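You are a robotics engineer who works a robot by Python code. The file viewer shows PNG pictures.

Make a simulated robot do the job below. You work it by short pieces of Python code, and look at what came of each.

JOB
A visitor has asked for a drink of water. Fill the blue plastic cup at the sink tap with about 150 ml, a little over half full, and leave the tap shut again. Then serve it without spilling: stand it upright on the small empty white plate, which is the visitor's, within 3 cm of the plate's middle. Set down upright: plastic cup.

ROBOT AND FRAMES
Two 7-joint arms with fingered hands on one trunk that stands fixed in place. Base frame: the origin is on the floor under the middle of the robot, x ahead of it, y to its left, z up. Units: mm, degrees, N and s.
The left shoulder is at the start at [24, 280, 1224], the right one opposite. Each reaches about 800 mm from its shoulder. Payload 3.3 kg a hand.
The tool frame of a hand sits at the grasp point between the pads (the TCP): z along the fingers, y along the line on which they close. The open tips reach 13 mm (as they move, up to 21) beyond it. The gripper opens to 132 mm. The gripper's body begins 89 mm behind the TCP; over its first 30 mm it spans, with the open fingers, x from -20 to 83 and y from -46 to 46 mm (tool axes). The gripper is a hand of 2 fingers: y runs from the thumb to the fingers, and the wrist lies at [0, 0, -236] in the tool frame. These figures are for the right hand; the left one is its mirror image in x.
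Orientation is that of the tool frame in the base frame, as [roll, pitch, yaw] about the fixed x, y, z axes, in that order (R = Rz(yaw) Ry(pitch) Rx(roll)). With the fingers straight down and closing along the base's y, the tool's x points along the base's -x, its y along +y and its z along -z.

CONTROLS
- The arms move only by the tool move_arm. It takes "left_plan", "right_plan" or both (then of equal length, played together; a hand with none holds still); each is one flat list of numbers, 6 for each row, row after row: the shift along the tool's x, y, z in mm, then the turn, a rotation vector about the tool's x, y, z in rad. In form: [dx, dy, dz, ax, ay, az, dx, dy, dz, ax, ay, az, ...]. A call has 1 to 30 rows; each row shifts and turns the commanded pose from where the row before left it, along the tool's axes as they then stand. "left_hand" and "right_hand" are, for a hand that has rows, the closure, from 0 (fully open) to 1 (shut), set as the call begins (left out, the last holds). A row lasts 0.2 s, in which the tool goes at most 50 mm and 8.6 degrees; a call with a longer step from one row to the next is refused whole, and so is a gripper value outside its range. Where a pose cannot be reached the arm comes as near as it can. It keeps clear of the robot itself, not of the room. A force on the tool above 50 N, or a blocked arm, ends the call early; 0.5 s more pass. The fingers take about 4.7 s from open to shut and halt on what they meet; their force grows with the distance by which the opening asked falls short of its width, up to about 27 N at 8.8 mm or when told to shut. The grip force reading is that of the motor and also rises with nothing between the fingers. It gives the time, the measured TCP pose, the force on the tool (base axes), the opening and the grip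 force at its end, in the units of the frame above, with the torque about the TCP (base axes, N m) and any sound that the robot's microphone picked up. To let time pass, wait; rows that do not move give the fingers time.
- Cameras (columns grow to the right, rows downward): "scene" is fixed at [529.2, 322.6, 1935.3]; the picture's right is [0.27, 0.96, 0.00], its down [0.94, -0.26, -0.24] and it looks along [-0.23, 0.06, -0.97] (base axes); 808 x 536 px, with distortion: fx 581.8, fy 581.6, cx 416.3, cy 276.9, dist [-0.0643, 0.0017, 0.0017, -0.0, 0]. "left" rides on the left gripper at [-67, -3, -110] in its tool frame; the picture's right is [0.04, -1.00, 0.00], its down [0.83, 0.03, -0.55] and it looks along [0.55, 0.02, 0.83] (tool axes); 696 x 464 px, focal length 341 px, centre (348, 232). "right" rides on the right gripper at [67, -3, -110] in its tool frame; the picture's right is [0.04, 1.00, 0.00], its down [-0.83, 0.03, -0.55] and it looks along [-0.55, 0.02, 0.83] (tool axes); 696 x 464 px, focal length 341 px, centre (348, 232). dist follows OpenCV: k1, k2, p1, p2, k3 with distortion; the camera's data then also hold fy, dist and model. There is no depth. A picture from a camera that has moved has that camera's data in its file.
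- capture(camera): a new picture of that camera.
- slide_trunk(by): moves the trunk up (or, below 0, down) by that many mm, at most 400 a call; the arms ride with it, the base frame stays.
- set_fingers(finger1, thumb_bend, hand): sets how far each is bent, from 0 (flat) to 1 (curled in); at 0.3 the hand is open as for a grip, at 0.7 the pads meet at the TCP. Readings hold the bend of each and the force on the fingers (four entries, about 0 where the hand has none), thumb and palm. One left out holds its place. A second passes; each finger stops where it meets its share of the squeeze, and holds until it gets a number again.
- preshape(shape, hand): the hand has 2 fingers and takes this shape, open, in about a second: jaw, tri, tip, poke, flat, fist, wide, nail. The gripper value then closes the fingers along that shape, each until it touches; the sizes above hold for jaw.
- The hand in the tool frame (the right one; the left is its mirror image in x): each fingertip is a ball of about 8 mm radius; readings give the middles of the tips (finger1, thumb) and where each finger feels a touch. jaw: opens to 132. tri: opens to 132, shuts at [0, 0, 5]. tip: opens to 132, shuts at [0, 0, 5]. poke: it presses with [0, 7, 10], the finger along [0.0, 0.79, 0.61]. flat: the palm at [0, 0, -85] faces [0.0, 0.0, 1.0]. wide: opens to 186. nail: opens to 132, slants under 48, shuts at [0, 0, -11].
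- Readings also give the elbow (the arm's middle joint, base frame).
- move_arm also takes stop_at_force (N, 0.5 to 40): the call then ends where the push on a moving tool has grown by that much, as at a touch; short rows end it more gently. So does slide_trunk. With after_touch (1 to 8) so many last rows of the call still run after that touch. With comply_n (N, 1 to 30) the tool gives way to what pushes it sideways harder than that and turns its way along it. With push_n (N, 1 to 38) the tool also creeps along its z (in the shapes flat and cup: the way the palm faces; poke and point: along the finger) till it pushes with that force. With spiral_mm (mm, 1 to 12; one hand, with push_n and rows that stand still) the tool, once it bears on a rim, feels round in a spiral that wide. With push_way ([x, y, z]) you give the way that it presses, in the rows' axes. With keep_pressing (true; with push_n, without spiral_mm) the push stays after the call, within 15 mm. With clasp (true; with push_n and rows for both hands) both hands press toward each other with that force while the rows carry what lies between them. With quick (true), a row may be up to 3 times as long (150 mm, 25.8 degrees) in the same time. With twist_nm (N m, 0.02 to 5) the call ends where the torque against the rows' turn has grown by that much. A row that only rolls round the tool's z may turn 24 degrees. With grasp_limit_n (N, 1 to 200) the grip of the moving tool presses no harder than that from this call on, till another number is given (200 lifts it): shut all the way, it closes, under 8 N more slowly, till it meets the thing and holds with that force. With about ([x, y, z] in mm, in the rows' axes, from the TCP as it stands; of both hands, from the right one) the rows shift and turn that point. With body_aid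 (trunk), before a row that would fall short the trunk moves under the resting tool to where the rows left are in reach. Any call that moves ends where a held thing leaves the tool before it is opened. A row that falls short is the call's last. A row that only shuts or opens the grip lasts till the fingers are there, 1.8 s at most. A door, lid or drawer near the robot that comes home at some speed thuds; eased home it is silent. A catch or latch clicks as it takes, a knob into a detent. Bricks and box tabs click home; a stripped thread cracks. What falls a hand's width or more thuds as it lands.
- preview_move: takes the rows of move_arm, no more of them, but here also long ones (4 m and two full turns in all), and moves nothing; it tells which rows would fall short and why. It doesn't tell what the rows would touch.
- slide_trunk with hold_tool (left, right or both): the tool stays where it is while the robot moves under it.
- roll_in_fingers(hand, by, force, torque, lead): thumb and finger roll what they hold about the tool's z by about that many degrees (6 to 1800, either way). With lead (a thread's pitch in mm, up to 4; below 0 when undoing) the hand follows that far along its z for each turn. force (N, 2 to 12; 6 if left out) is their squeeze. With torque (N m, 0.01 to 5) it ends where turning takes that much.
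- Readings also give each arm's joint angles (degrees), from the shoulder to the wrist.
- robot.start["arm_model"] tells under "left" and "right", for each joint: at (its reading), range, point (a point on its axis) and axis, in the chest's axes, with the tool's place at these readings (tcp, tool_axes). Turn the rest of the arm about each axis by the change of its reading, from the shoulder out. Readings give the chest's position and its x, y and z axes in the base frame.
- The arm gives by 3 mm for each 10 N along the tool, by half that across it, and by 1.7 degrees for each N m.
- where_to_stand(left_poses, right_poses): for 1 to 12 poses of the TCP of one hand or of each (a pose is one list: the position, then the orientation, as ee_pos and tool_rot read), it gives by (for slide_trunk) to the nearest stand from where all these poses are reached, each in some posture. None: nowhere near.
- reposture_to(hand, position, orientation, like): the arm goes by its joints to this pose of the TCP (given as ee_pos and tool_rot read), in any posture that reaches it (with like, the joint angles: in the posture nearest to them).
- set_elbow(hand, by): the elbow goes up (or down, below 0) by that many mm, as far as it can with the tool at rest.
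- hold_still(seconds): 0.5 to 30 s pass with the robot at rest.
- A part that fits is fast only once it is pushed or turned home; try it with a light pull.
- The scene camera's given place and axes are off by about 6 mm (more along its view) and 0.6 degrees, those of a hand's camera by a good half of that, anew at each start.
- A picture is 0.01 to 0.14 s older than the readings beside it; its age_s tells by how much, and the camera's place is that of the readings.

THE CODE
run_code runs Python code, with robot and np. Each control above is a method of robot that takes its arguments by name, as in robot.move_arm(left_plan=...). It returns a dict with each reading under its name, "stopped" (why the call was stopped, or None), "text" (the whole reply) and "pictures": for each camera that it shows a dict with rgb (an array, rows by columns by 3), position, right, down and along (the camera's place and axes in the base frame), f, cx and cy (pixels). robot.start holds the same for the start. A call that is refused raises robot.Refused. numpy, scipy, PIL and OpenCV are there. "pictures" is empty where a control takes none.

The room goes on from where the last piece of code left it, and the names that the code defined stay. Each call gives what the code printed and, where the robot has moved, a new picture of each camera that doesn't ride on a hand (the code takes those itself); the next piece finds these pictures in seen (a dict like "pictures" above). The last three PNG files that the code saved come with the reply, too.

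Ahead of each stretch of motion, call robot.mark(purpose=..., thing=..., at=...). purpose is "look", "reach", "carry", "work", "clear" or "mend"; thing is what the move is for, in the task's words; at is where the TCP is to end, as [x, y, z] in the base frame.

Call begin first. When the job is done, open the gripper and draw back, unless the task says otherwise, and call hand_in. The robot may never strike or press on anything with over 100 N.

Request:
begin()

```text
The code runs in /workdir/runs/start0.
time_s: 0.0
left_ee_pos: [218.1, 269.3, 1222.3]
left_tool_rot: [-179.9, 0.0, -179.9]
left_ft_force: [-0.4, -0.1, 0.5]
left_torque: [0.0, 0.0, 0.01]
left_width: 131.8
left_finger_force: 0.0
left_shape: jaw
left_bend: [0.3, 0.3]
left_finger forces: [0.0, 0.0, 0.0, 0.0, 0.0, 0.0]
left_fingertips: [[0.2, 73.8, 5.3], [0.1, -75.2, 5.0]]
left_joint angles: [0.1, 146.6, 53.8, 123.8, -72.9, 69.2, -103.4]
left_elbow: [44.6, 419.6, 1477.6]
right_ee_pos: [281.8, 33.4, 1259.8]
right_tool_rot: [-179.8, -0.1, 180.0]
right_ft_force: [-1.3, -1.2, 0.1]
right_torque: [-0.02, -0.01, 0.04]
right_width: 131.9
right_finger_force: 0.2
right_shape: jaw
right_bend: [0.3, 0.3]
right_finger forces: [0.0, 0.1, 0.1, 0.0, 0.0, 0.1]
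right_fingertips: [[0.3, 73.6, 5.4], [0.5, -74.3, 4.8]]
right_joint angles: [153.5, -18.5, -137.4, 55.3, 69.4, 96.6, -155.4]
right_elbow: [170.7, -168.9, 1452.0]
trunk travel left (down, up): [-505.0, 255.0]
chest position: [6.3, 2.6, 1223.9]
chest axes: [[0.9998, -0.0002, -0.0208], [0.0002, 1.0, -0.0016], [0.0208, 0.0016, 0.9998]]
at 0 s; pictures: scene
```

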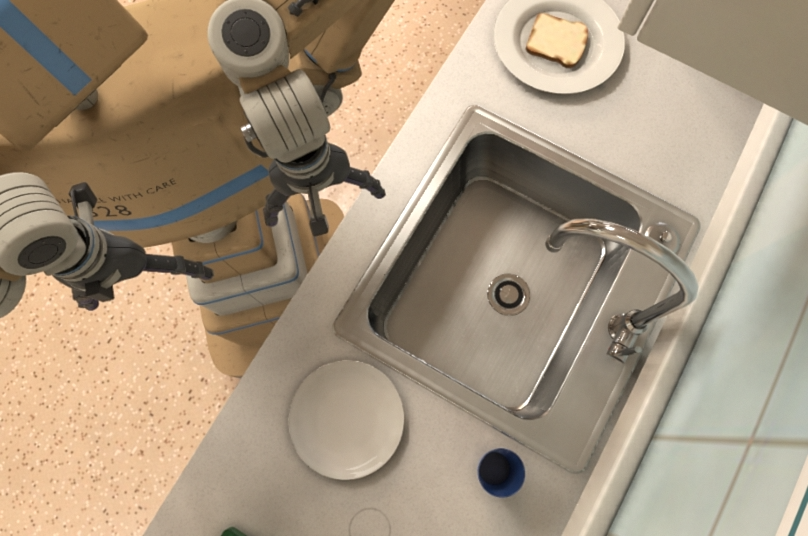

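```python
import numpy as np, cv2, json
from PIL import Image
print(robot.start.keys())
for k,v in robot.start.items():
    if k not in ('pictures','text'): print(k, v)
pics={}
for c in ['scene','left','right']:
    r=robot.capture(camera=c)
    p=r['pictures'][c]
    pics[c]=p
    print(c,{k:v for k,v in p.items() if k!='rgb'})
Image.fromarray(pics['left']['rgb']).save('left0.png')
Image.fromarray(pics['right']['rgb']).save('right0.png')
Image.fromarray(pics['scene']['rgb']).resize((1616,1072),Image.LANCZOS).save('scene0.png')
```

```text
dict_keys(['stopped', 'text', 'time_s', 'left_ee_pos', 'left_tool_rot', 'left_ft_force', 'left_torque', 'left_width', 'left_finger_force', 'left_shape', 'left_bend', 'left_finger forces', 'left_fingertips', 'left_joint angles', 'left_elbow', 'right_ee_pos', 'right_tool_rot', 'right_ft_force', 'right_torque', 'right_width', 'right_finger_force', 'right_shape', 'right_bend', 'right_finger forces', 'right_fingertips', 'right_joint angles', 'right_elbow', 'trunk travel left (down, up)', 'chest position', 'chest axes', 'pictures', 'arm_model'])
stopped None
time_s 0.0
left_ee_pos [218.1, 269.3, 1222.3]
left_tool_rot [-179.9, 0.0, -179.9]
left_ft_force [-0.4, -0.1, 0.5]
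left_torque [0.0, 0.0, 0.01]
left_width 131.8
left_finger_force 0.0
left_shape jaw
left_bend [0.3, 0.3]
left_finger forces [0.0, 0.0, 0.0, 0.0, 0.0, 0.0]
left_fingertips [[0.2, 73.8, 5.3], [0.1, -75.2, 5.0]]
left_joint angles [0.1, 146.6, 53.8, 123.8, -72.9, 69.2, -103.4]
left_elbow [44.6, 419.6, 1477.6]
right_ee_pos [281.8, 33.4, 1259.8]
right_tool_rot [-179.8, -0.1, 180.0]
right_ft_force [-1.3, -1.2, 0.1]
right_torque [-0.02, -0.01, 0.04]
right_width 131.9
right_finger_force 0.2
right_shape jaw
right_bend [0.3, 0.3]
right_finger forces [0.0, 0.1, 0.1, 0.0, 0.0, 0.1]
right_fingertips [[0.3, 73.6, 5.4], [0.5, -74.3, 4.8]]
right_joint angles [153.5, -18.5, -137.4, 55.3, 69.4, 96.6, -155.4]
right_elbow [170.7, -168.9, 1452.0]
trunk travel left (down, up) [-505.0, 255.0]
chest position [6.3, 2.6, 1223.9]
chest axes [[0.9998, -0.0002, -0.0208], [0.0002, 1.0, -0.0016], [0.0208, 0.0016, 0.9998]]
arm_model {'left': {'at': [0.06, 146.62, 53.83, 123.81, -72.88, 69.2, -103.38], 'range': [[-66.0, 170.0], [-23.0, 147.0], [-147.0, 147.0], [2.0, 144.0], [-84.0, 84.0], [-115.0, 115.0], [-172.0, 172.0]], 'point': [[17.2, 212.2, 1.2], [17.2, 278.3, 1.3], [17.0, 326.3, 74.4], [33.1, 419.0, 257.3], [139.4, 249.8, 265.1], [204.3, 265.1, 241.4], [205.5, 265.2, 186.4]], 'axis': [[0.0, -1.0, -0.0016], [1.0, 0.0, 0.0033], [0.0028, -0.5489, -0.8359], [0.8083, 0.4933, -0.3212], [-0.3253, -0.0806, -0.9422], [-0.231, 0.9729, -0.0034], [-0.0216, -0.0016, 0.9998]], 'slides': [False, False, False, False, False, False, False], 'tcp': [209.4, 265.5, 5.1], 'tool_axes': [[-0.9998, 0.0003, -0.0216], [0.0003, 1.0, 0.0016], [0.0216, 0.0016, -0.9998]]}, 'right': {'at': [153.48, -18.47, -137.42, 55.34, 69.38, 96.57, -155.37], 'range': [[-66.0, 170.0], [-23.0, 147.0], [-147.0, 147.0], [2.0, 144.0], [-84.0, 84.0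], [-115.0, 115.0], [-172.0, 172.0]], 'point': [[17.2, -216.1, 0.6], [17.2, -282.1, 0.5], [54.1, -254.6, 74.7], [156.0, -172.1, 233.3], [296.1, -34.9, 272.8], [266.6, 29.0, 280.4], [267.8, 29.1, 225.4]], 'axis': [[0.0, -1.0, -0.0016], [0.8958, 0.0007, -0.4445], [0.4216, 0.3155, 0.8501], [-0.7098, 0.6982, 0.0929], [0.0258, -0.106, 0.994], [-0.9088, -0.4167, -0.0208], [0.0219, 0.0021, -0.9998]], 'slides': [False, False, False, False, False, False, False], 'tcp': [271.8, 29.5, 44.1], 'tool_axes': [[-0.9998, -0.0001, -0.0219], [-0.0001, 1.0, 0.0021], [0.0219, 0.0021, -0.9998]]}}
scene {'position': array([ 529.2,  322.6, 1935.3]), 'right': array([0.265 , 0.9642, 0.    ]), 'down': array([ 0.9357, -0.2572, -0.2414]), 'along': array([-0.2328,  0.064 , -0.9704]), 'f': 581.8, 'cx': 416.3, 'cy': 276.9, 'fy': 581.6, 'dist': array([-0.0643,  0.0017,  0.0017, -0.    ,  0.    ]), 'model': 'radial', 'age_s': 0.046}
left {'position': array([ 286.5,  267.2, 1332.7]), 'right': array([-0.0421, -0.9991,  0.0013]), 'down': array([-0.8318,  0.0358,  0.554 ]), 'along': array([-0.5535,  0.0223, -0.8325]), 'f': 341.4, 'cx': 348.0, 'cy': 232.0, 'age_s': 0.041}
right {'position': array([ 214.7,   31.1, 1371.5]), 'right': array([-4.060e-02,  9.992e-01, -6.000e-04]), 'down': array([0.8331, 0.0342, 0.5521]), 'along': array([ 0.5517,  0.0219, -0.8338]), 'f': 341.4, 'cx': 348.0, 'cy': 232.0, 'age_s': 0.044}
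at 0 s; pictures: left0.png, right0.png, scene0.png
```

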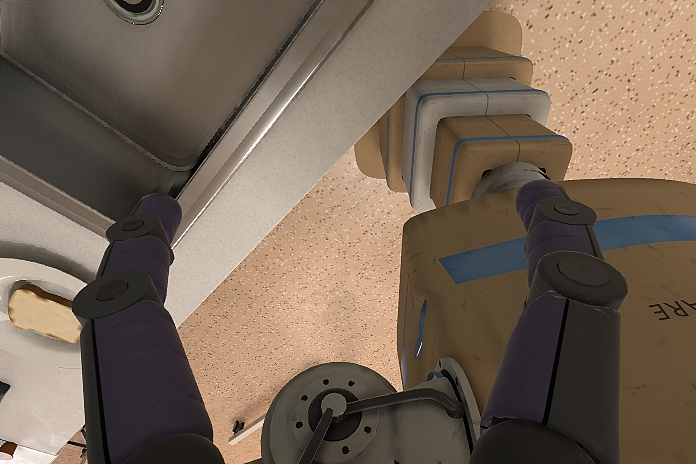

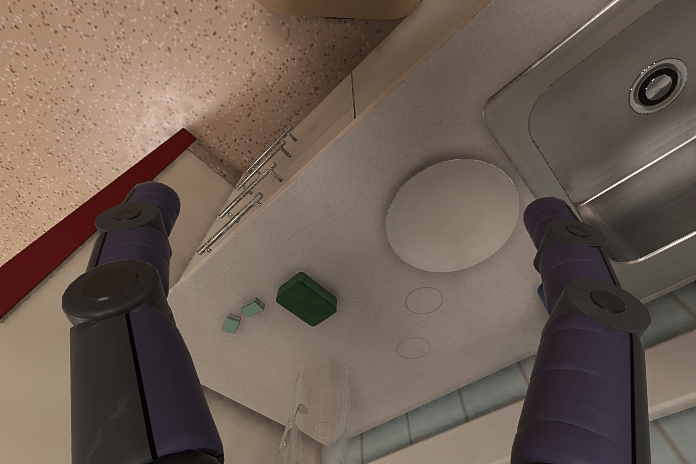

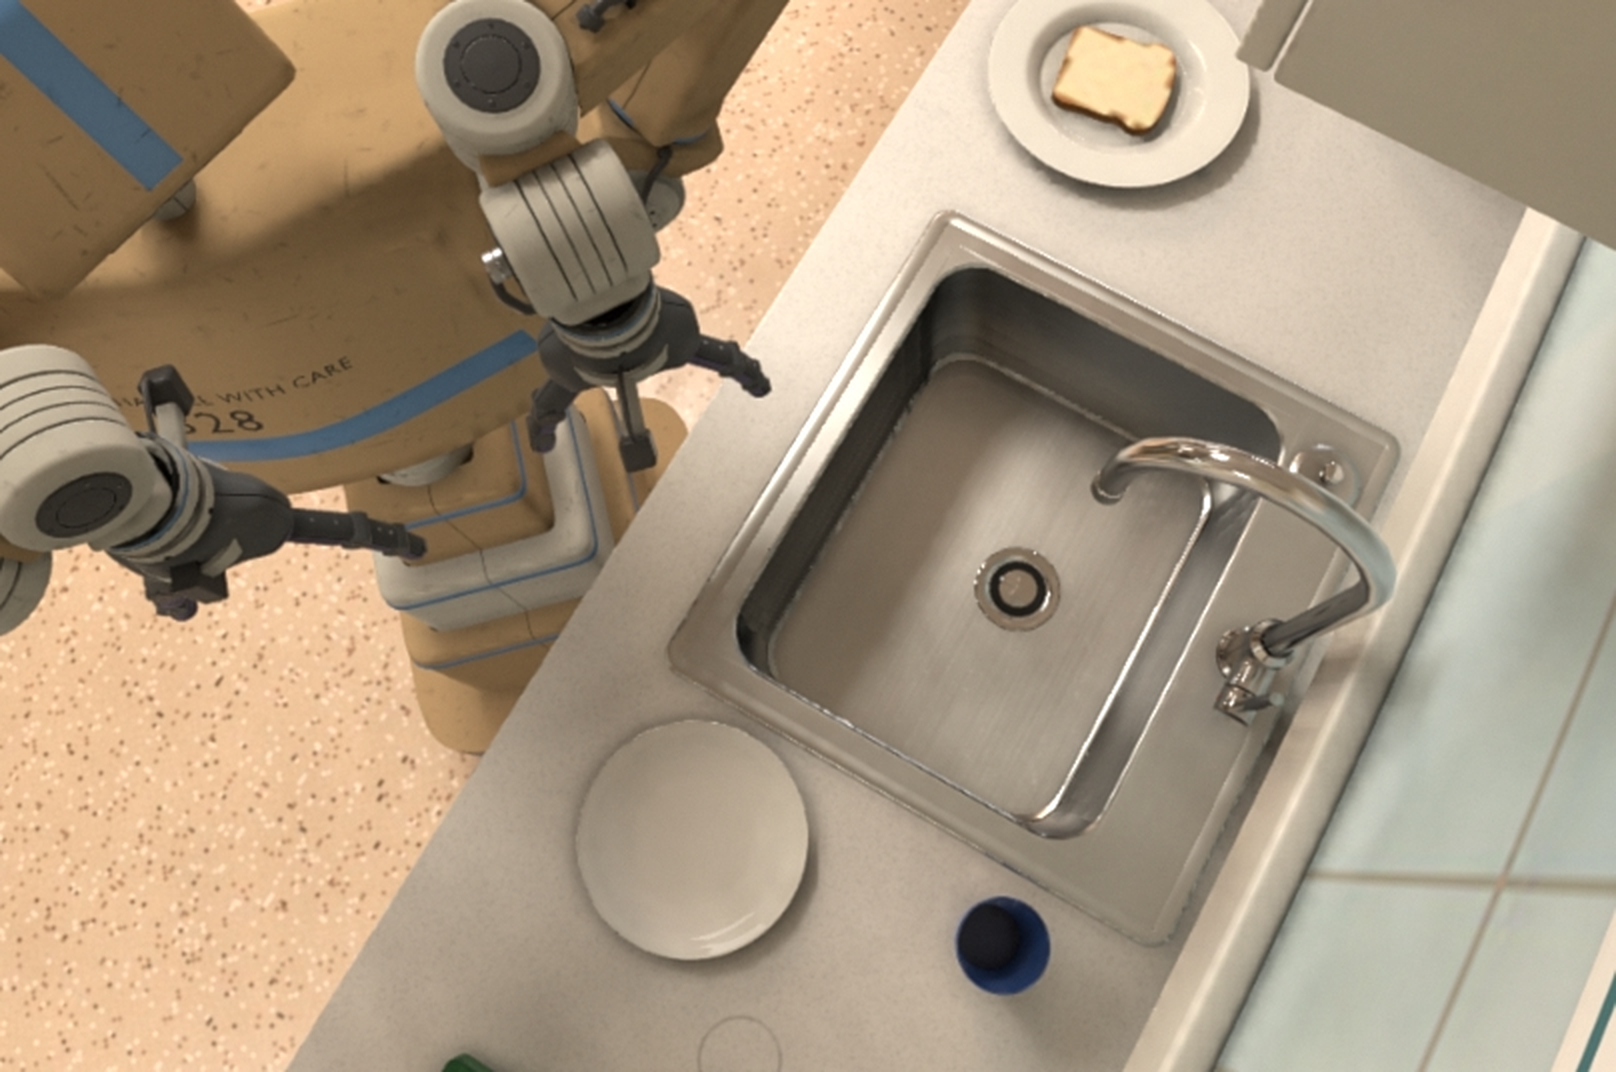

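```python
from scipy.spatial.transform import Rotation as Rot
def ray(p,u,v):
    fx=p['f']; fy=p.get('fy',fx)
    K=np.array([[fx,0,p['cx']],[0,fy,p['cy']],[0,0,1.]])
    d=np.array(p.get('dist',np.zeros(5)),float)
    xy=cv2.undistortPoints(np.array([[[u,v]]],float),K,d)[0,0]
    r=np.array(p['right'])*xy[0]+np.array(p['down'])*xy[1]+np.array(p['along'])
    return np.array(p['position'],float), r/np.linalg.norm(r)
def proj(p,X):
    X=np.atleast_2d(np.array(X,float))-np.array(p['position'])
    c=np.stack([X@np.array(p['right']),X@np.array(p['down']),X@np.array(p['along'])],1)
    fx=p['f']; fy=p.get('fy',fx)
    K=np.array([[fx,0,p['cx']],[0,fy,p['cy']],[0,0,1.]])
    d=np.array(p.get('dist',np.zeros(5)),float)
    return cv2.projectPoints(c,np.zeros(3),np.zeros(3),K,d)[0][:,0]
def atz(p,u,v,z):
    o,r=ray(p,u,v); return o+r*(z-o[2])/r[2]
def tri(obs):
    A=np.zeros((3,3));b=np.zeros(3);rs=[]
    for p,u,v in obs:
        o,r=ray(p,u,v);M=np.eye(3)-np.outer(r,r);A+=M;b+=M@o;rs.append((o,M))
    X=np.linalg.solve(A,b)
    return X,[round(float(np.linalg.norm(M@(X-o))),1) for o,M in rs]
def crop(p,x0,y0,x1,y1,s,name,gain=1.0,grid=True):
    im=p['rgb'][y0:y1,x0:x1].astype(float)*gain
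    im=np.clip(im,0,255).astype(np.uint8)
    im=cv2.resize(im,None,fx=s,fy=s,interpolation=cv2.INTER_CUBIC)
    if grid:
        st=10 if s>=6 else 20
        for x in range((x0+st-1)//st*st,x1,st):
            X=int((x-x0+0.5)*s); cv2.line(im,(X,0),(X,8),(255,255,0),1); cv2.putText(im,str(x),(X-12,20),0,0.38,(255,255,0),1)
        for y in range((y0+st-1)//st*st,y1,st):
            Y=int((y-y0+0.5)*s); cv2.line(im,(0,Y),(8,Y),(255,255,0),1); cv2.putText(im,str(y),(10,Y+4),0,0.38,(255,255,0),1)
    Image.fromarray(im).save(name)
np.set_printoptions(precision=1,suppress=True)
S0,L0,R0=pics['scene'],pics['left'],pics['right']
print('drain',tri([(S0,508.3,294),(R0,658,86)]))
print('plate',tri([(S0,346,419.5),(R0,453,217)]))
print('sink corner',tri([(S0,334,328),(R0,484,108)]))
crop(S0,530,200,720,380,6,'a.png')
crop(S0,460,430,540,510,12,'b.png',1.3)
crop(S0,590,290,670,370,12,'c.png')
```

```text
drain (array([318.3, 587.4, 714.8]), [7.6, 7.6])
plate (array([492.3, 208.3, 901. ]), [3.2, 3.2])
sink corner (array([327.2, 222.9, 880.3]), [2.5, 2.5])
at 0 s; pictures: a.png, b.png, c.png
```

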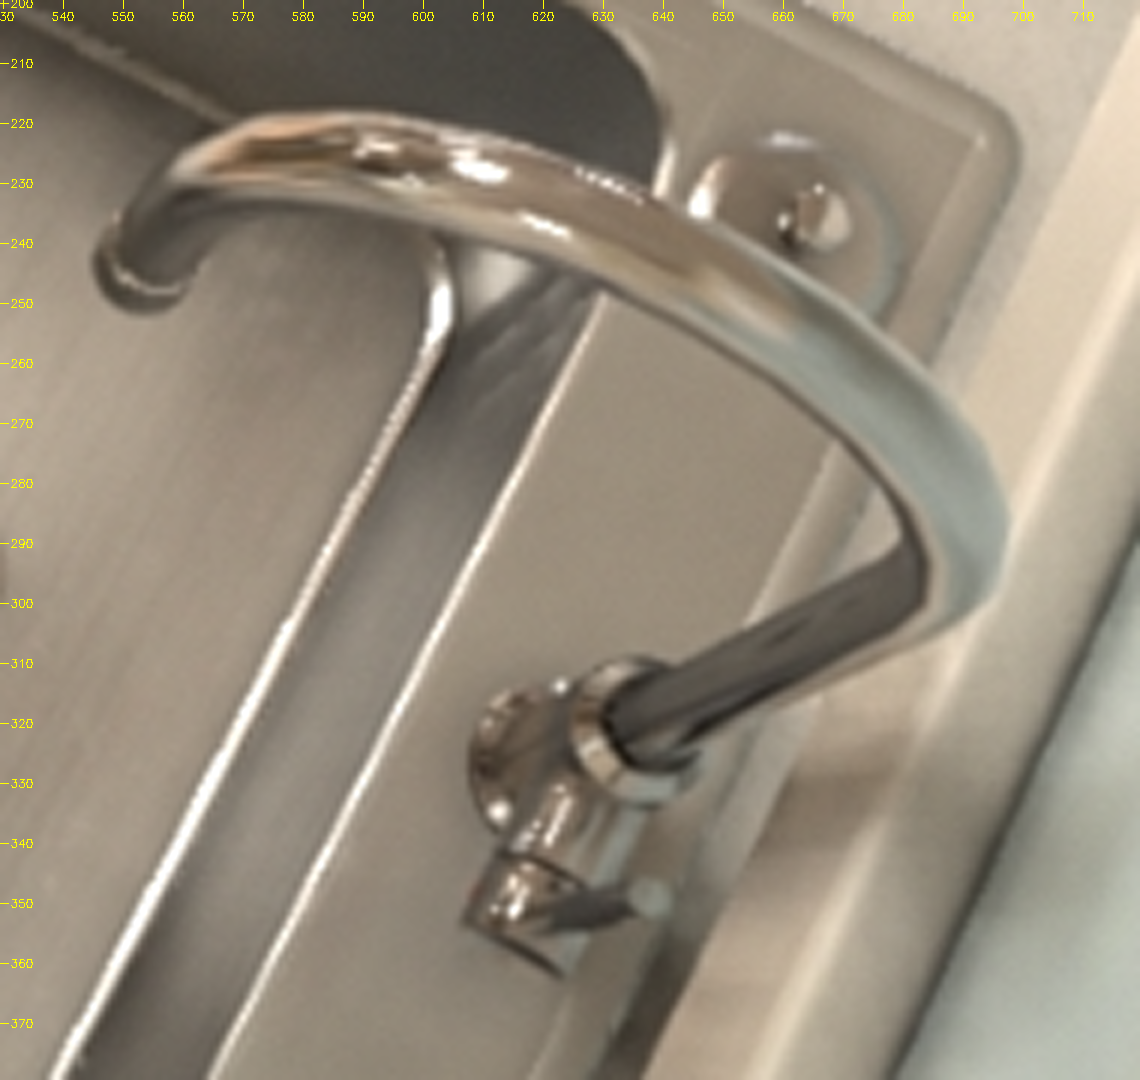

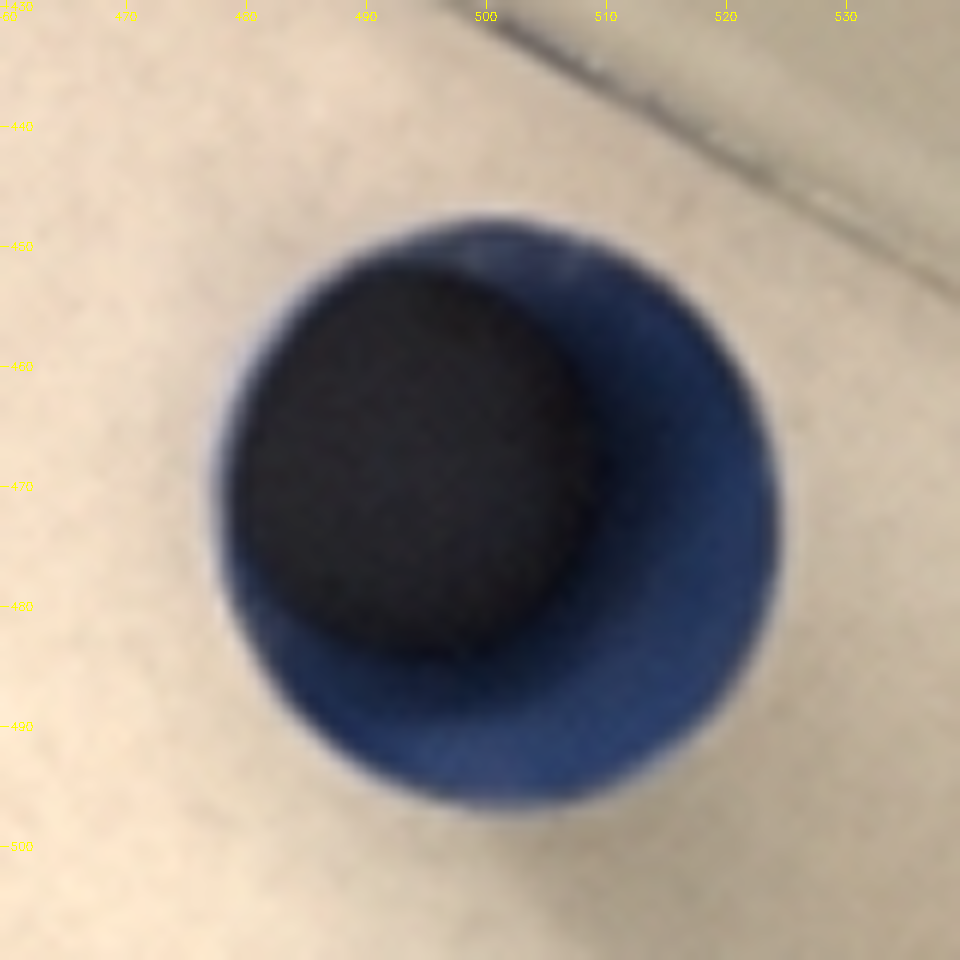

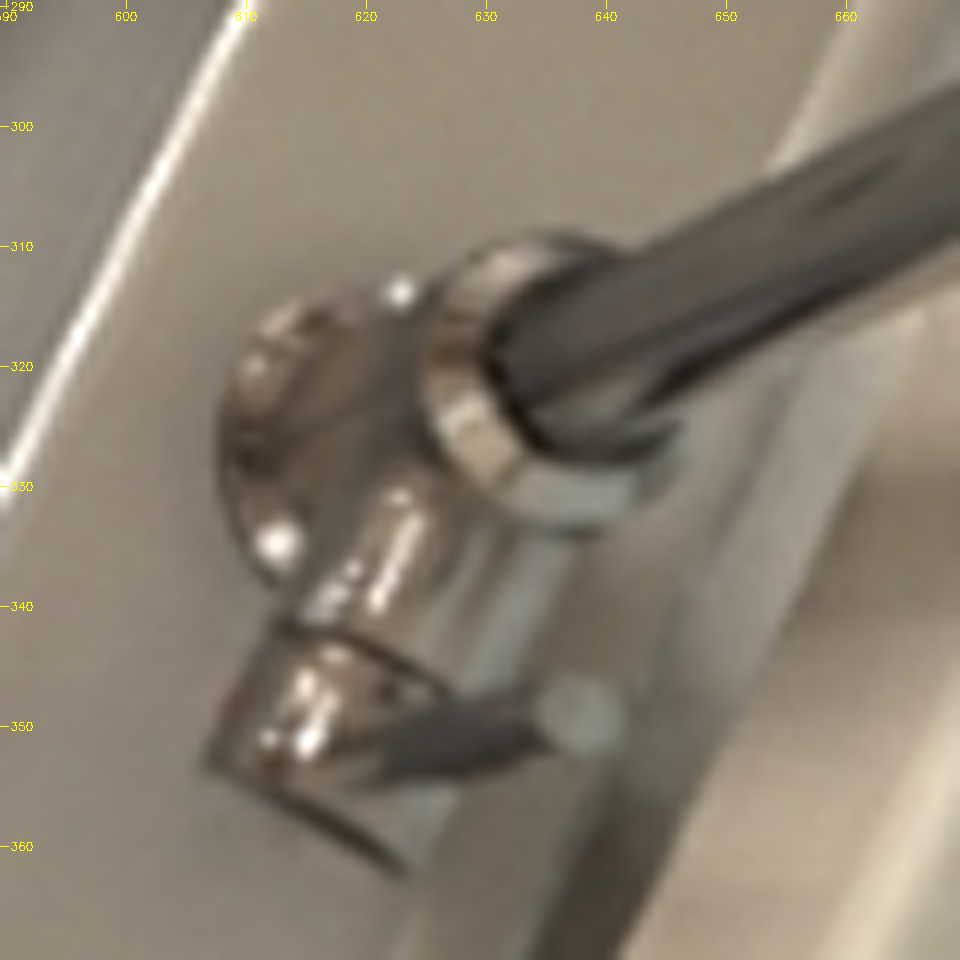

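```python
for z in (870,880,890):
    print('z',z)
    for n,(u,v) in dict(edge1=(143,536),edge2=(484,0),sinkFR=(333,328),sinkFL=(472,103),sinkBL=(701,220),sinkBR=(580,475),tapbase=(621,327),cupbase=(494.5,468),plate=(346,419.5),back1=(563,536),back2=(762,105),knob=(661,238),bread=(560,38)).items():
        print(' ',n,atz(S0,u,v,z))
# counter edge in hand cameras
for z in (860,870,880,890,900):
    print(z,'L',atz(L0,177,330,z),atz(L0,493,0,z),'R',atz(R0,493,0,z),atz(R0,175,288,z),'S',atz(S0,143,536,z),atz(S0,484,0,z))
print(proj(S0,[[529.2,322.6,0]]))
crop(R0,370,0,696,330,3,'a.png',1.5)
crop(L0,0,0,330,330,3,'b.png',1.3)
```

```text
z 870
  edge1 [ 595.1 -188.8  870. ]
  edge2 [-288.9  700.8  870. ]
  sinkFR [326.7 218.5 870. ]
  sinkFL [-51.5 600.9 870. ]
  sinkBL [310.3 963.8 870. ]
  sinkBR [695.8 575.3 870. ]
  tapbase [467.2 735.  870. ]
  cupbase [643.3 433.6 870. ]
  plate [493.3 202.3 870. ]
  back1 [783.9 514.7 870. ]
  back2 [ 105.7 1194.5  870. ]
  knob [324.1 872.  870. ]
  bread [-153.8  829.5  870. ]
z 880
  edge1 [ 594.4 -184.   880. ]
  edge2 [-281.2  697.3  880. ]
  sinkFR [328.6 219.5 880. ]
  sinkFL [-46.  598.3 880. ]
  sinkBL [312.4 957.8 880. ]
  sinkBR [694.2 573.  880. ]
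  tapbase [467.7 731.2 880. ]
  cupbase [642.2 432.6 880. ]
  plate [493.6 203.5 880. ]
  back1 [781.6 512.9 880. ]
  back2 [ 109.6 1186.3  880. ]
  knob [326.1 866.9 880. ]
  bread [-147.4  824.7  880. ]
z 890
  edge1 [ 593.8 -179.2  890. ]
  edge2 [-273.5  693.7  890. ]
  sinkFR [330.5 220.5 890. ]
  sinkFL [-40.6 595.7 890. ]
  sinkBL [314.4 951.8 890. ]
  sinkBR [692.7 570.6 890. ]
  tapbase [468.3 727.3 890. ]
  cupbase [641.2 431.6 890. ]
  plate [493.9 204.6 890. ]
  back1 [779.2 511.1 890. ]
  back2 [ 113.6 1178.1  890. ]
  knob [328.  861.7 890. ]
  bread [-141.  820.  890.]
860 L [-254.3  640.9  860. ] [284.1 100.4 860. ] R [201.3 210.  860. ] [ 702.8 -298.6  860. ] S [ 595.7 -193.6  860. ] [-296.5  704.4  860. ]
870 L [-242.8  633.   870. ] [284.2 103.9 870. ] R [201.6 206.5 870. ] [ 693.2 -292.1  870. ] S [ 595.1 -188.8  870. ] [-288.9  700.8  870. ]
880 L [-231.4  625.1  880. ] [284.2 107.5 880. ] R [201.8 203.  880. ] [ 683.7 -285.7  880. ] S [ 594.4 -184.   880. ] [-281.2  697.3  880. ]
890 L [-219.9  617.2  890. ] [284.3 111.  890. ] R [202.1 199.5 890. ] [ 674.2 -279.2  890. ] S [ 593.8 -179.2  890. ] [-273.5  693.7  890. ]
900 L [-208.5  609.3  900. ] [284.3 114.5 900. ] R [202.3 196.1 900. ] [ 664.6 -272.8  900. ] S [ 593.2 -174.4  900. ] [-265.8  690.2  900. ]
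[[416.3 421.2]]
at 0 s; pictures: a.png, b.png
```

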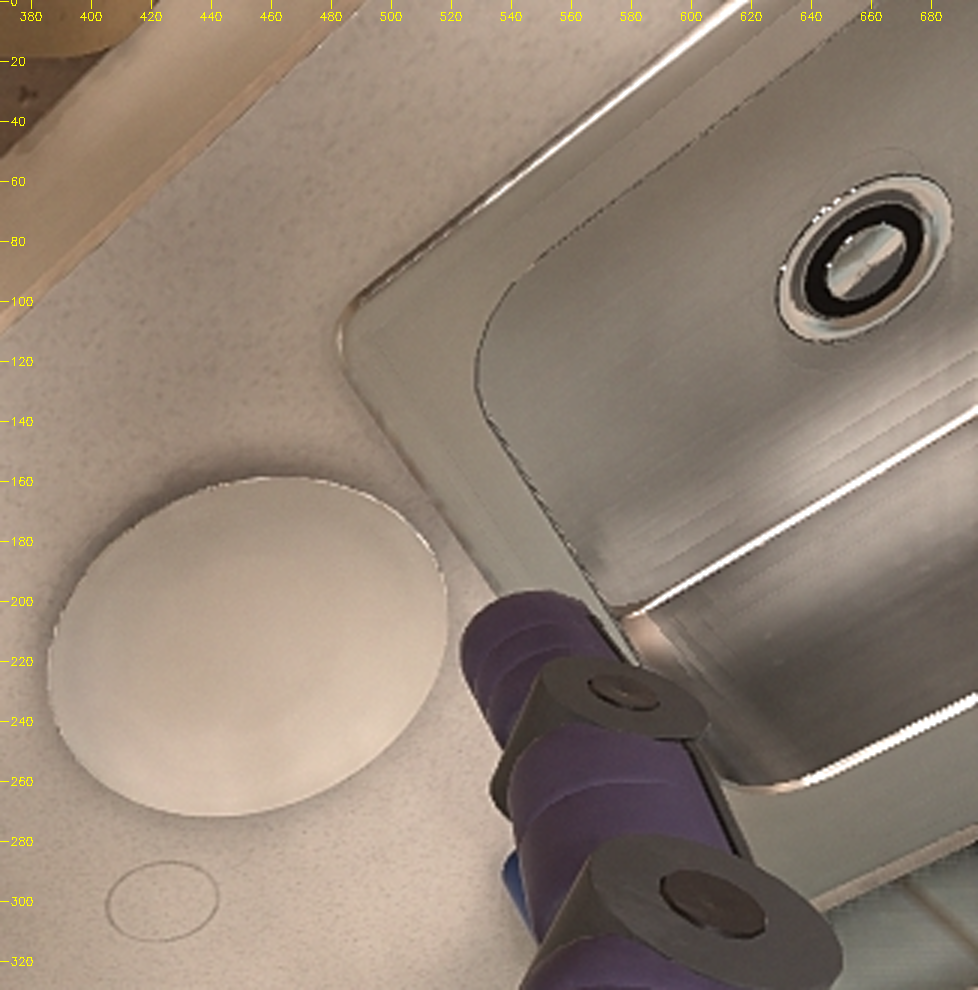

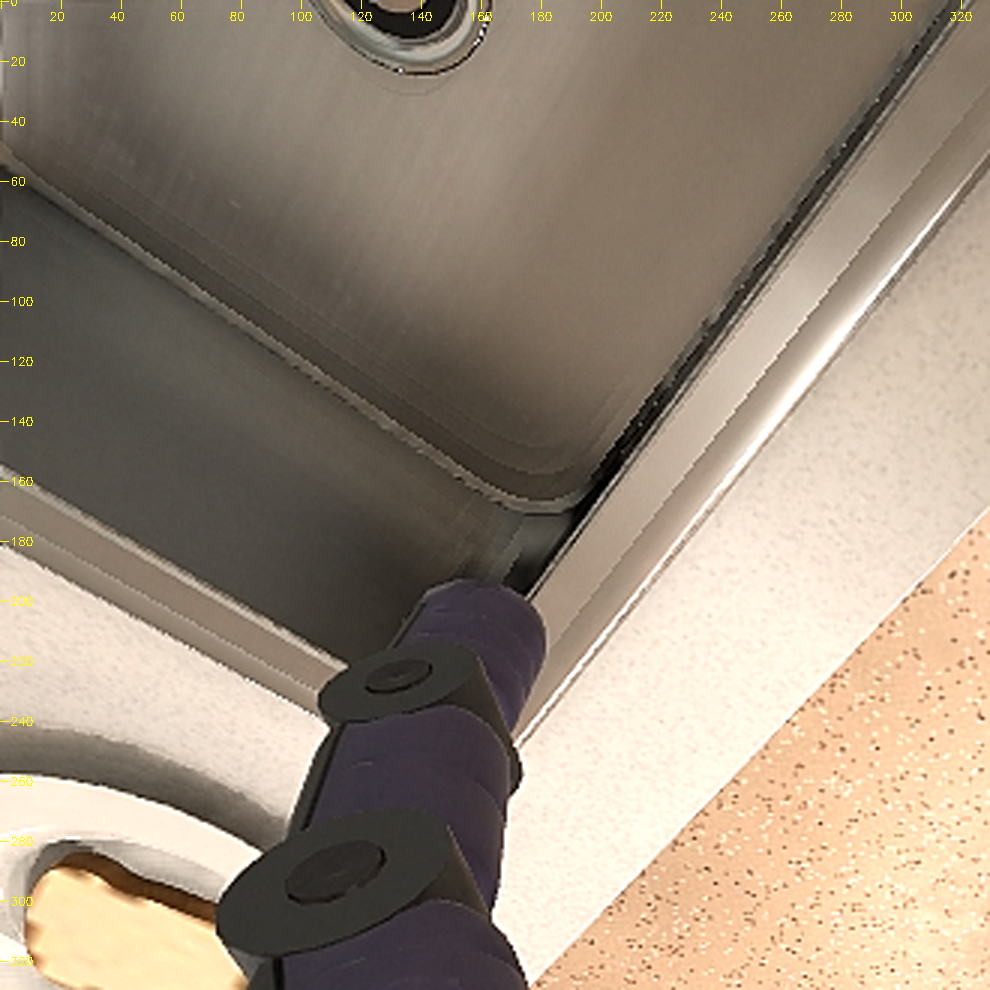

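```python
from scipy.optimize import least_squares
s2=np.sqrt(.5)
def ab(X): X=np.array(X,float); return np.array([(X[0]+X[1])*s2,(X[1]-X[0])*s2,X[2]])
def xy(a,b,z): return np.array([(a-b)*s2,(a+b)*s2,z])
base=atz(S0,621,327,884)
pts=np.array([(690.5,290),(684.5,274),(667,258),(641,243.5),(611,231),(590,226),(571,226),(560,232.5)])
def curve(q):
    H,R,ph=q[:3]; t=np.linspace(-0.3,np.pi+0.2,600)
    d=np.array([np.cos(ph),np.sin(ph),0])
    return np.array([base[0],base[1],H])+np.outer(R*(1-np.cos(t)),d)+np.outer(R*np.sin(t),[0,0,1])
def res(q):
    c=proj(S0,curve(q)); r=[np.min(np.linalg.norm(c-p,axis=1)) for p in pts]
    H,R,ph,zo=q; o=np.array([base[0]+2*R*np.cos(ph),base[1]+2*R*np.sin(ph),zo])
    return np.r_[r,proj(S0,o)[0]-[553,244]]
for q0 in ([1130,100,-2.4,1080],[1100,90,-2.7,1050]):
    f=least_squares(res,q0,diff_step=1e-3); H,R,ph,zo=f.x
    o=np.array([base[0]+2*R*np.cos(ph),base[1]+2*R*np.sin(ph),zo])
    print(f.x,np.degrees(ph),f.fun,o,ab(o))
print('base',base,ab(base))
for n,(u,v) in dict(inFR=(366,322),inFL=(478,128),inBL=(648,208),inBR=(540,424)).items(): print(n,ab(atz(S0,u,v,882)))
for n,(u,v) in dict(botFR=(382,333),botFL=(473,175),botBL=(607,240),botBR=(524,414),drain=(508.3,294)).items(): print(n,ab(atz(S0,u,v,715)))
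for z in (920,930,940,950): print('hub',z,ab(atz(S0,617,351,z)))
for z in (980,1000,1020,1040): print('tip',z,ab(atz(S0,638,349.3,z)))
for z in (950,960,970,980): print('rim',z,atz(S0,501.2,472.4,z),np.linalg.norm(atz(S0,477.8,472.4,z)-atz(S0,524.7,472.4,z)))
def Rtool(head,tilt,roll=0):
    # head: heading of the fingers (deg), tilt from straight down (deg)
    return Rot.from_euler('z',head,degrees=True)*Rot.from_euler('y',-tilt,degrees=True)*Rot.from_euler('xyz',[180,0,180],degrees=True)*Rot.from_euler('z',roll,degrees=True)
def pose(P,R): return [float(x) for x in P]+[float(x) for x in R.as_euler('xyz',degrees=True)]
print(robot.where_to_stand(right_poses=[pose([o[0],o[1],980],Rtool(70,90,180))])['text'])
```

```text
[1141.1   97.2   -2.4 1089.9] -135.02877136356173 [ 0.9  0.4  0.2  1.2  0.4  0.5  0.9  0.3 -0.8 -0.6] [ 330.4  592.2 1089.9] [ 652.4  185.1 1089.9]
[1141.4   97.2   -2.4 1089.9] -135.01889653938764 [ 0.8  0.3  0.3  1.3  0.4  0.5  1.   0.4 -0.8 -0.6] [ 330.5  592.3 1089.9] [ 652.5  185.1 1089.9]
base [468.  729.6 884. ] [846.8 185.  884. ]
inFR [434.8 -37.8 882. ]
inFL [428.  410.5 882. ]
inBL [796.1 425.1 882. ]
inBR [794.9 -42.9 882. ]
botFR [449.6 -24.1 715. ]
botFL [446.2 388.5 715. ]
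botBL [777.3 399.9 715. ]
botBR [787.5 -24.8 715. ]
drain [642.8 182.7 715. ]
hub 920 [850.3 131.4 920. ]
hub 930 [847.8 128.7 930. ]
hub 940 [845.4 125.9 940. ]
hub 950 [842.9 123.2 950. ]
tip 980 [865.2 134.9 980. ]
tip 1000 [ 859.7  129.  1000. ]
tip 1020 [ 854.2  123.1 1020. ]
tip 1040 [ 848.7  117.3 1040. ]
rim 950 [644.3 433.8 950. ] 76.27465160946271
rim 960 [643.1 432.7 960. ] 75.50052543865718
rim 970 [641.9 431.5 970. ] 74.72639926785175
rim 980 [640.8 430.4 980. ] 73.9522730970463
solution.py:74: UserWarning: Gimbal lock detected. Setting third angle to zero since it is not possible to uniquely determine all angles.
by: None
at 0 s; pictures: scene
```

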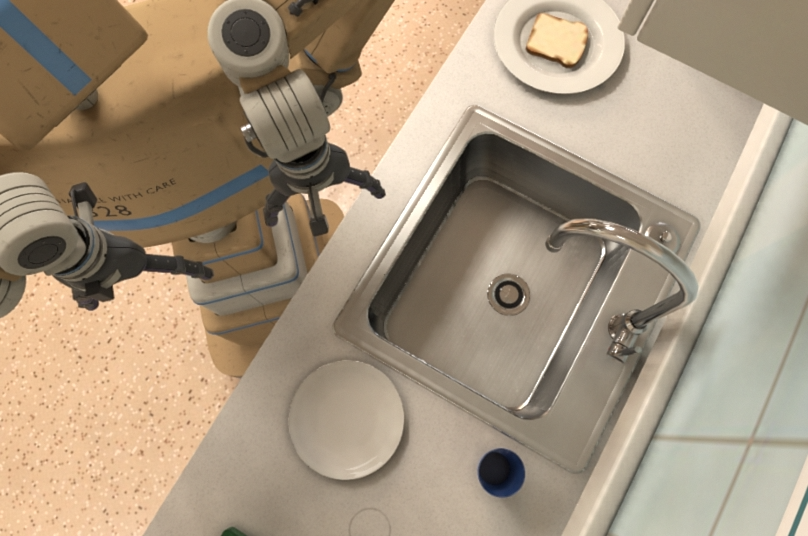

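```python
import warnings; warnings.filterwarnings('ignore')
from scipy.spatial.transform import Slerp
from scipy.interpolate import PchipInterpolator, CubicSpline
last=dict(robot.start)
def cur(h='left'):
    return np.array(last[h+'_ee_pos'],float), Rot.from_euler('xyz',last[h+'_tool_rot'],degrees=True)
def path(wps,step=40,rstep=7,start=None,ease=True,h='left',n=None):
    P0,R0_=start if start else cur(h)
    Ps=np.array([P0]+[np.array(w[0],float) for w in wps]); Rs=Rot.concatenate([R0_]+[w[1] for w in wps])
    d=[max(np.linalg.norm(Ps[i+1]-Ps[i])/step,np.degrees((Rs[i].inv()*Rs[i+1]).magnitude())/rstep,1e-3) for i in range(len(Ps)-1)]
    s=np.r_[0,np.cumsum(d)]
    fp=PchipInterpolator(s,Ps); fr=Slerp(s,Rs)
    N=n or int(np.ceil(s[-1]))+(2 if ease else 0)
    w=np.ones(N)
    if ease and N>=4: w[0]=w[-1]=0.33; w[1]=w[-2]=0.7
    t=np.minimum(np.r_[0,np.cumsum(w)]/w.sum()*s[-1],s[-1])
    return fp(t),fr(t)
def rows(P,R):
    out=[]
    for i in range(len(P)-1):
        out+=list(R[i].inv().apply(P[i+1]-P[i]))+list((R[i].inv()*R[i+1]).as_rotvec())
    return [float(x) for x in out]
def show(r,h='left'):
    global last
    if h+'_ee_pos' in r: last=r
    print('\n'.join(l for l in r['text'].split('\n') if not l.startswith(('right_' if h=='left' else 'left_','chest axes','trunk','left_shape'))))
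def cap(c,name=None):
    p=robot.capture(camera=c)['pictures'][c]
    if name: Image.fromarray(p['rgb']).resize((p['rgb'].shape[1]*2,p['rgb'].shape[0]*2),Image.LANCZOS).save(name)
    return p
cup=np.array([642,432,945.])
Rg=Rtool(25,45)
print(Rg.as_matrix())
pre=cup-110*Rg.apply([0,0,1])
P,R=path([(pre,Rg)])
plan=rows(P,R); print(len(plan)//6)
print(robot.preview_move(left_plan=plan)['text'])
Rs_=Rtool(45,45)
seq=[cur(),(pre,Rg),(cup,Rg),(cup+[0,0,50],Rg),(xy(630,80,985),Rtool(38,45)),(xy(652,185,780),Rs_),(xy(590,170,900),Rs_),(xy(700,80,1020),Rtool(55,65)),(xy(847,120,1020),Rtool(55,65))]
r=robot.preview_move(left_plan=rows(np.array([s[0] for s in seq]),Rot.concatenate([s[1] for s in seq])))
print(r['text'],r.keys())
```

```text
[[-0.6 -0.4  0.6]
 [-0.3  0.9  0.3]
 [-0.7  0.  -0.7]]
13
every row is in reach
left fingertips at the last pose, as now bent (base frame): [[543.0, 466.0, 1021.0], [606.0, 331.0, 1021.0]]
left hand would fall short: row 2, 3, 5, 6, 7 (row 2: joint 1, 2 at its end (1 is at the shoulder); short by 54.0 mm and 0.0 degrees; another posture of the arm reaches the last pose; with body_aid the robot looks for a place from which the rows are in reach)
left fingertips at the last pose, as now bent (base frame): [[456.0, 728.0, 1020.0], [578.0, 643.0, 1019.0]] dict_keys(['stopped', 'text', 'left hand would fall short', 'left fingertips at the last pose, as now bent (base frame)', 'pictures'])
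at 0 s; pictures: scene
```

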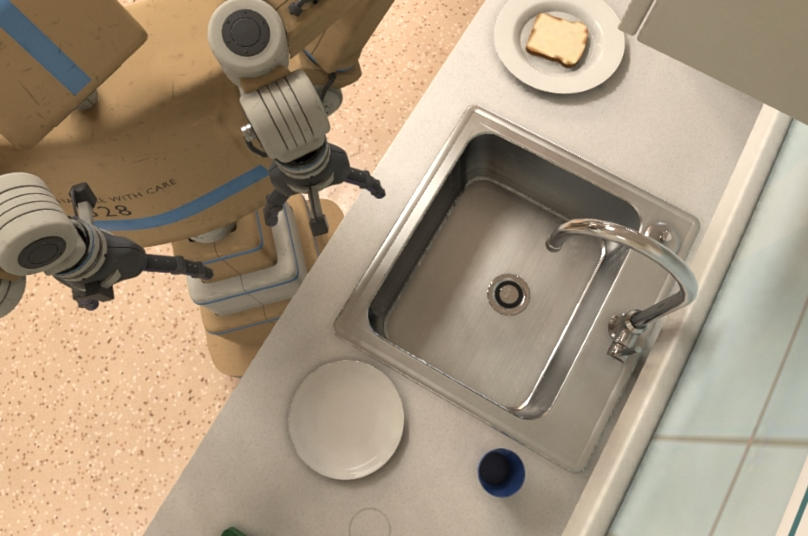

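```python
AM=robot.start['arm_model']
def fk(q,h='left',dz=0):
    m=AM[h]; C=np.array(last['chest axes']).T; c0=np.array(last['chest position'])+[0,0,dz]
    Rm=np.eye(3); t=np.zeros(3); pts=[]
    for i in range(7):
        p=np.array(m['point'][i]); ax=np.array(m['axis'][i]); ax=ax/np.linalg.norm(ax)
        pts.append(Rm@p+t)
        Ri=Rot.from_rotvec(ax*np.radians(q[i]-m['at'][i])).as_matrix()
        t=t+Rm@(p-Ri@p); Rm=Rm@Ri
    tcp=Rm@np.array(m['tcp'])+t; TA=Rm@np.array(m['tool_axes']).T
    return C@tcp+c0, Rot.from_matrix(C@TA), np.array(pts)@C.T+c0
q0=np.array(last['left_joint angles'])
P_,R_,pts=fk(q0); print(P_,R_.as_euler('xyz',degrees=True),pts)
lim=np.array(AM['left']['range'])
def ik(P,R,qi,h='left',dz=0,w=0.02,qref=None):
    qref=qi if qref is None else qref
    def f(q):
        p,r,_=fk(q,h,dz); return np.r_[p-P,200*(r.inv()*R).as_rotvec(),w*(q-qref)]
    s=least_squares(f,np.clip(qi,lim[:,0]+1.1,lim[:,1]-1.1),bounds=(lim[:,0]+1,lim[:,1]-1),max_nfev=60)
    return s.x,np.linalg.norm(s.fun[:6])
rng=np.random.default_rng(0)
for nm,(P,R) in dict(pre=(pre,Rg),cup=(cup,Rg),sink=(xy(652,185,780),Rs_),lever=(xy(847,120,1020),Rtool(50,65)),plate=(np.array([493,205,955.]),Rtool(0,45))).items():
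    print(nm)
    sol=[]
    for k in range(14):
        q,e=ik(P,R,rng.uniform(lim[:,0],lim[:,1])*0.8,w=0.005)
        if e<1: sol.append(q)
    for q in sorted(sol,key=lambda q:q[1]): print('  ',q,'elbow',fk(q)[2][3])
```

```text
[ 215.8  268.2 1224.3] [-180.     0.1  180. ] [[  23.6  214.8 1224.4]
 [  23.6  280.9 1224.4]
 [  24.9  329.  1297.4]
 [  44.7  422.1 1479.8]
 [ 151.2  252.9 1485.7]
 [ 215.5  268.2 1460.7]
 [ 215.6  268.2 1405.7]]
pre
   [126.  -20.  146.  100.5  15.5 -10.7 -53.3] elbow [ 265.7  196.  1364.9]
   [ 39.7  13.3   4.7  99.2 -34.8 -96.7 139. ] elbow [ 222.4  350.2 1021.2]
   [ 38.4  15.7  -1.1 100.4 -17.4 -96.1 127.9] elbow [ 216.4  359.1 1018.7]
   [ 38.4  18.8  -9.4 100.8   5.8 -96.  113.4] elbow [ 213.8  370.5 1021. ]
   [ 40.2  21.6 -18.   99.8  28.3 -96.4  99.3] elbow [ 217.4  379.8 1028.8]
   [ 41.9  22.8 -22.9  98.6  40.6 -97.   91.3] elbow [ 221.7  383.8 1035.3]
   [  87.8   44.6  -76.2   90.7  -83.   -44.1 -116.7] elbow [ 250.4  465.6 1218.3]
   [  87.8   44.6  -76.2   90.7  -83.   -44.1 -116.7] elbow [ 250.4  465.6 1218.3]
   [  87.8   44.6  -76.2   90.7  -83.   -44.1 -116.7] elbow [ 250.4  465.6 1218.3]
   [  93.5   44.9  -85.8   91.8  -79.1  -40.4 -114.2] elbow [ 249.4  466.5 1236.2]
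   [-58.6 144.5  45.2  96.6 -55.3 -23.3 -98.3] elbow [ 248.3  433.5 1332.9]
cup
   [ 76.  -21.   75.4  65.7  44.9 -24.4  -0.6] elbow [ 297.4  201.9 1158.1]
   [ 69.6 -19.4  61.6  64.6  48.3 -30.7   8.9] elbow [ 291.8  207.5 1133.5]
   [103.8 -12.1 137.4  71.1  16.   -5.2 -44.2] elbow [ 309.8  238.8 1267.8]
   [ 50.9  -4.9  16.3  65.1  47.  -56.9  49.4] elbow [ 263.3  263.8 1057.6]
   [ 47.1   1.1   6.3  67.1  39.8 -63.5  64.9] elbow [ 252.7  289.7 1042.7]
   [ 42.9  16.   -7.8  71.7   4.4 -71.6 111.9] elbow [ 232.1  357.5 1034. ]
   [ 43.6  19.6 -10.4  71.7  -7.1 -71.5 125.3] elbow [ 230.9  373.8 1040. ]
   [ 47.3  26.  -17.5  69.8 -26.5 -68.8 149.1] elbow [ 234.   400.7 1060.2]
   [  62.8   36.3  -47.3   64.6  -48.3  -54.6 -171. ] elbow [ 250.1  436.7 1124.4]
sink
   [ 40.  -19.7  95.9 104.8  -2.4 -55.   31.6] elbow [ 199.5  209.4 1001.9]
   [ 50.6 -17.6 108.  104.8  -2.3 -55.2  18.1] elbow [ 235.1  218.3 1032.2]
   [ 73.8  -3.6 135.4 104.8  -1.6 -55.7 -17.6] elbow [ 296.3  282.6 1118.6]
   [ 75.2  -2.1 137.2 104.8  -1.5 -55.8 -20.4] elbow [ 298.6  289.5 1124.9]
   [ 82.    6.4 146.  104.8  -1.  -55.9 -34.9] elbow [ 303.9  328.9 1156. ]
   [-11.7   6.6  34.1 104.9  -0.4 -54.2 108. ] elbow [-16.9 330.4 938.9]
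   [-16.1  13.9  27.6 104.9  -0.  -54.1 118.7] elbow [-34.7 363.6 949.9]
   [-26.4  53.3  -2.8 104.9   1.9 -54.5 171. ] elbow [ -32.1  513.5 1055.9]
   [ -19.4   68.9  -22.7  104.9    2.3  -54.8 -168.3] elbow [   7.9  548.6 1107.4]
   [  81.8   73.7 -146.   104.8    2.2  -55.4 -130.2] elbow [ 115.4  556.  1185.6]
   [  79.8   74.5 -143.3  104.8    2.3  -55.4 -131.5] elbow [ 111.6  556.9 1183.7]
   [  48.3   79.4 -105.5  104.8    2.4  -55.2 -142.6] elbow [  77.7  562.  1164.2]
lever
   [ 86.7  -7.6 101.8  88.9  14.1 -29.9 -10.2] elbow [ 314.6  269.6 1196.2]
   [ 60.3  -5.9  64.8  87.7  29.1 -37.9  21.5] elbow [ 280.8  276.5 1085.1]
   [ 44.1   4.1  41.   86.9  35.  -46.4  46.3] elbow [ 236.5  320.  1027.6]
   [ 43.    5.1  39.3  86.9  35.2 -47.1  48.3] elbow [ 232.7  324.4 1024.5]
   [ 34.6  14.6  26.   86.9  34.9 -53.3  66.9] elbow [ 198.9  366.2 1006.2]
   [ 34.5  14.8  25.7  87.   34.8 -53.5  67.3] elbow [ 198.2  367.1 1006.1]
   [ 23.5  35.4   7.   88.4  21.  -62.9 109.4] elbow [ 139.4  452.5 1017.6]
   [ 20.9  48.5  -1.9  89.2   3.8 -65.3 140. ] elbow [ 115.8  498.4 1051.9]
   [ 21.6  54.1  -6.6  89.2  -4.5 -65.3 153.6] elbow [ 110.7  514.9 1072. ]
   [ 25.3  61.2 -15.4  88.8 -14.8 -64.3 171. ] elbow [ 108.8  532.5 1101.9]
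   [ 25.3  61.2 -15.5  88.8 -14.7 -64.3 171. ] elbow [ 108.8  532.5 1101.9]
   [  92.1   72.6 -104.8   87.   -34.5  -54.1 -137.3] elbow [ 137.1  550.5 1219.3]
   [-55.1 146.   -7.4  88.1 -24.9 -34.7 -78.9] elbow [ 238.1  446.7 1334.3]
plate
   [ 24.5 -15.3  13.2 115.9 -83.  -99.  154.8] elbow [161.3 210.2 976.2]
   [ 20.1   8.8 -18.9 120.3 -14.  -93.  124.8] elbow [143.1 316.2 959.7]
   [ 20.2   9.5 -20.1 120.3 -11.5 -93.  123.6] elbow [143.6 319.2 960.4]
   [ 21.4  12.6 -25.5 120.4   0.  -92.9 118.2] elbow [147.4 332.6 964.4]
   [ 22.2  14.  -28.1 120.4   5.5 -92.9 115.7] elbow [150.  338.5 966.9]
   [ 23.5  16.  -32.  120.3  13.4 -93.  112. ] elbow [154.4 346.5 971.1]
   [ 23.9  16.4 -32.9 120.3  15.3 -93.  111.1] elbow [155.6 348.2 972.1]
   [ 25.1  17.7 -35.9 120.1  21.1 -93.2 108.4] elbow [159.6 353.5 975.7]
   [ 33.1  22.8 -51.3 118.8  49.5 -94.6  95.3] elbow [185.6 373.3 999. ]
at 0 s; pictures: none, as the robot has not moved
```

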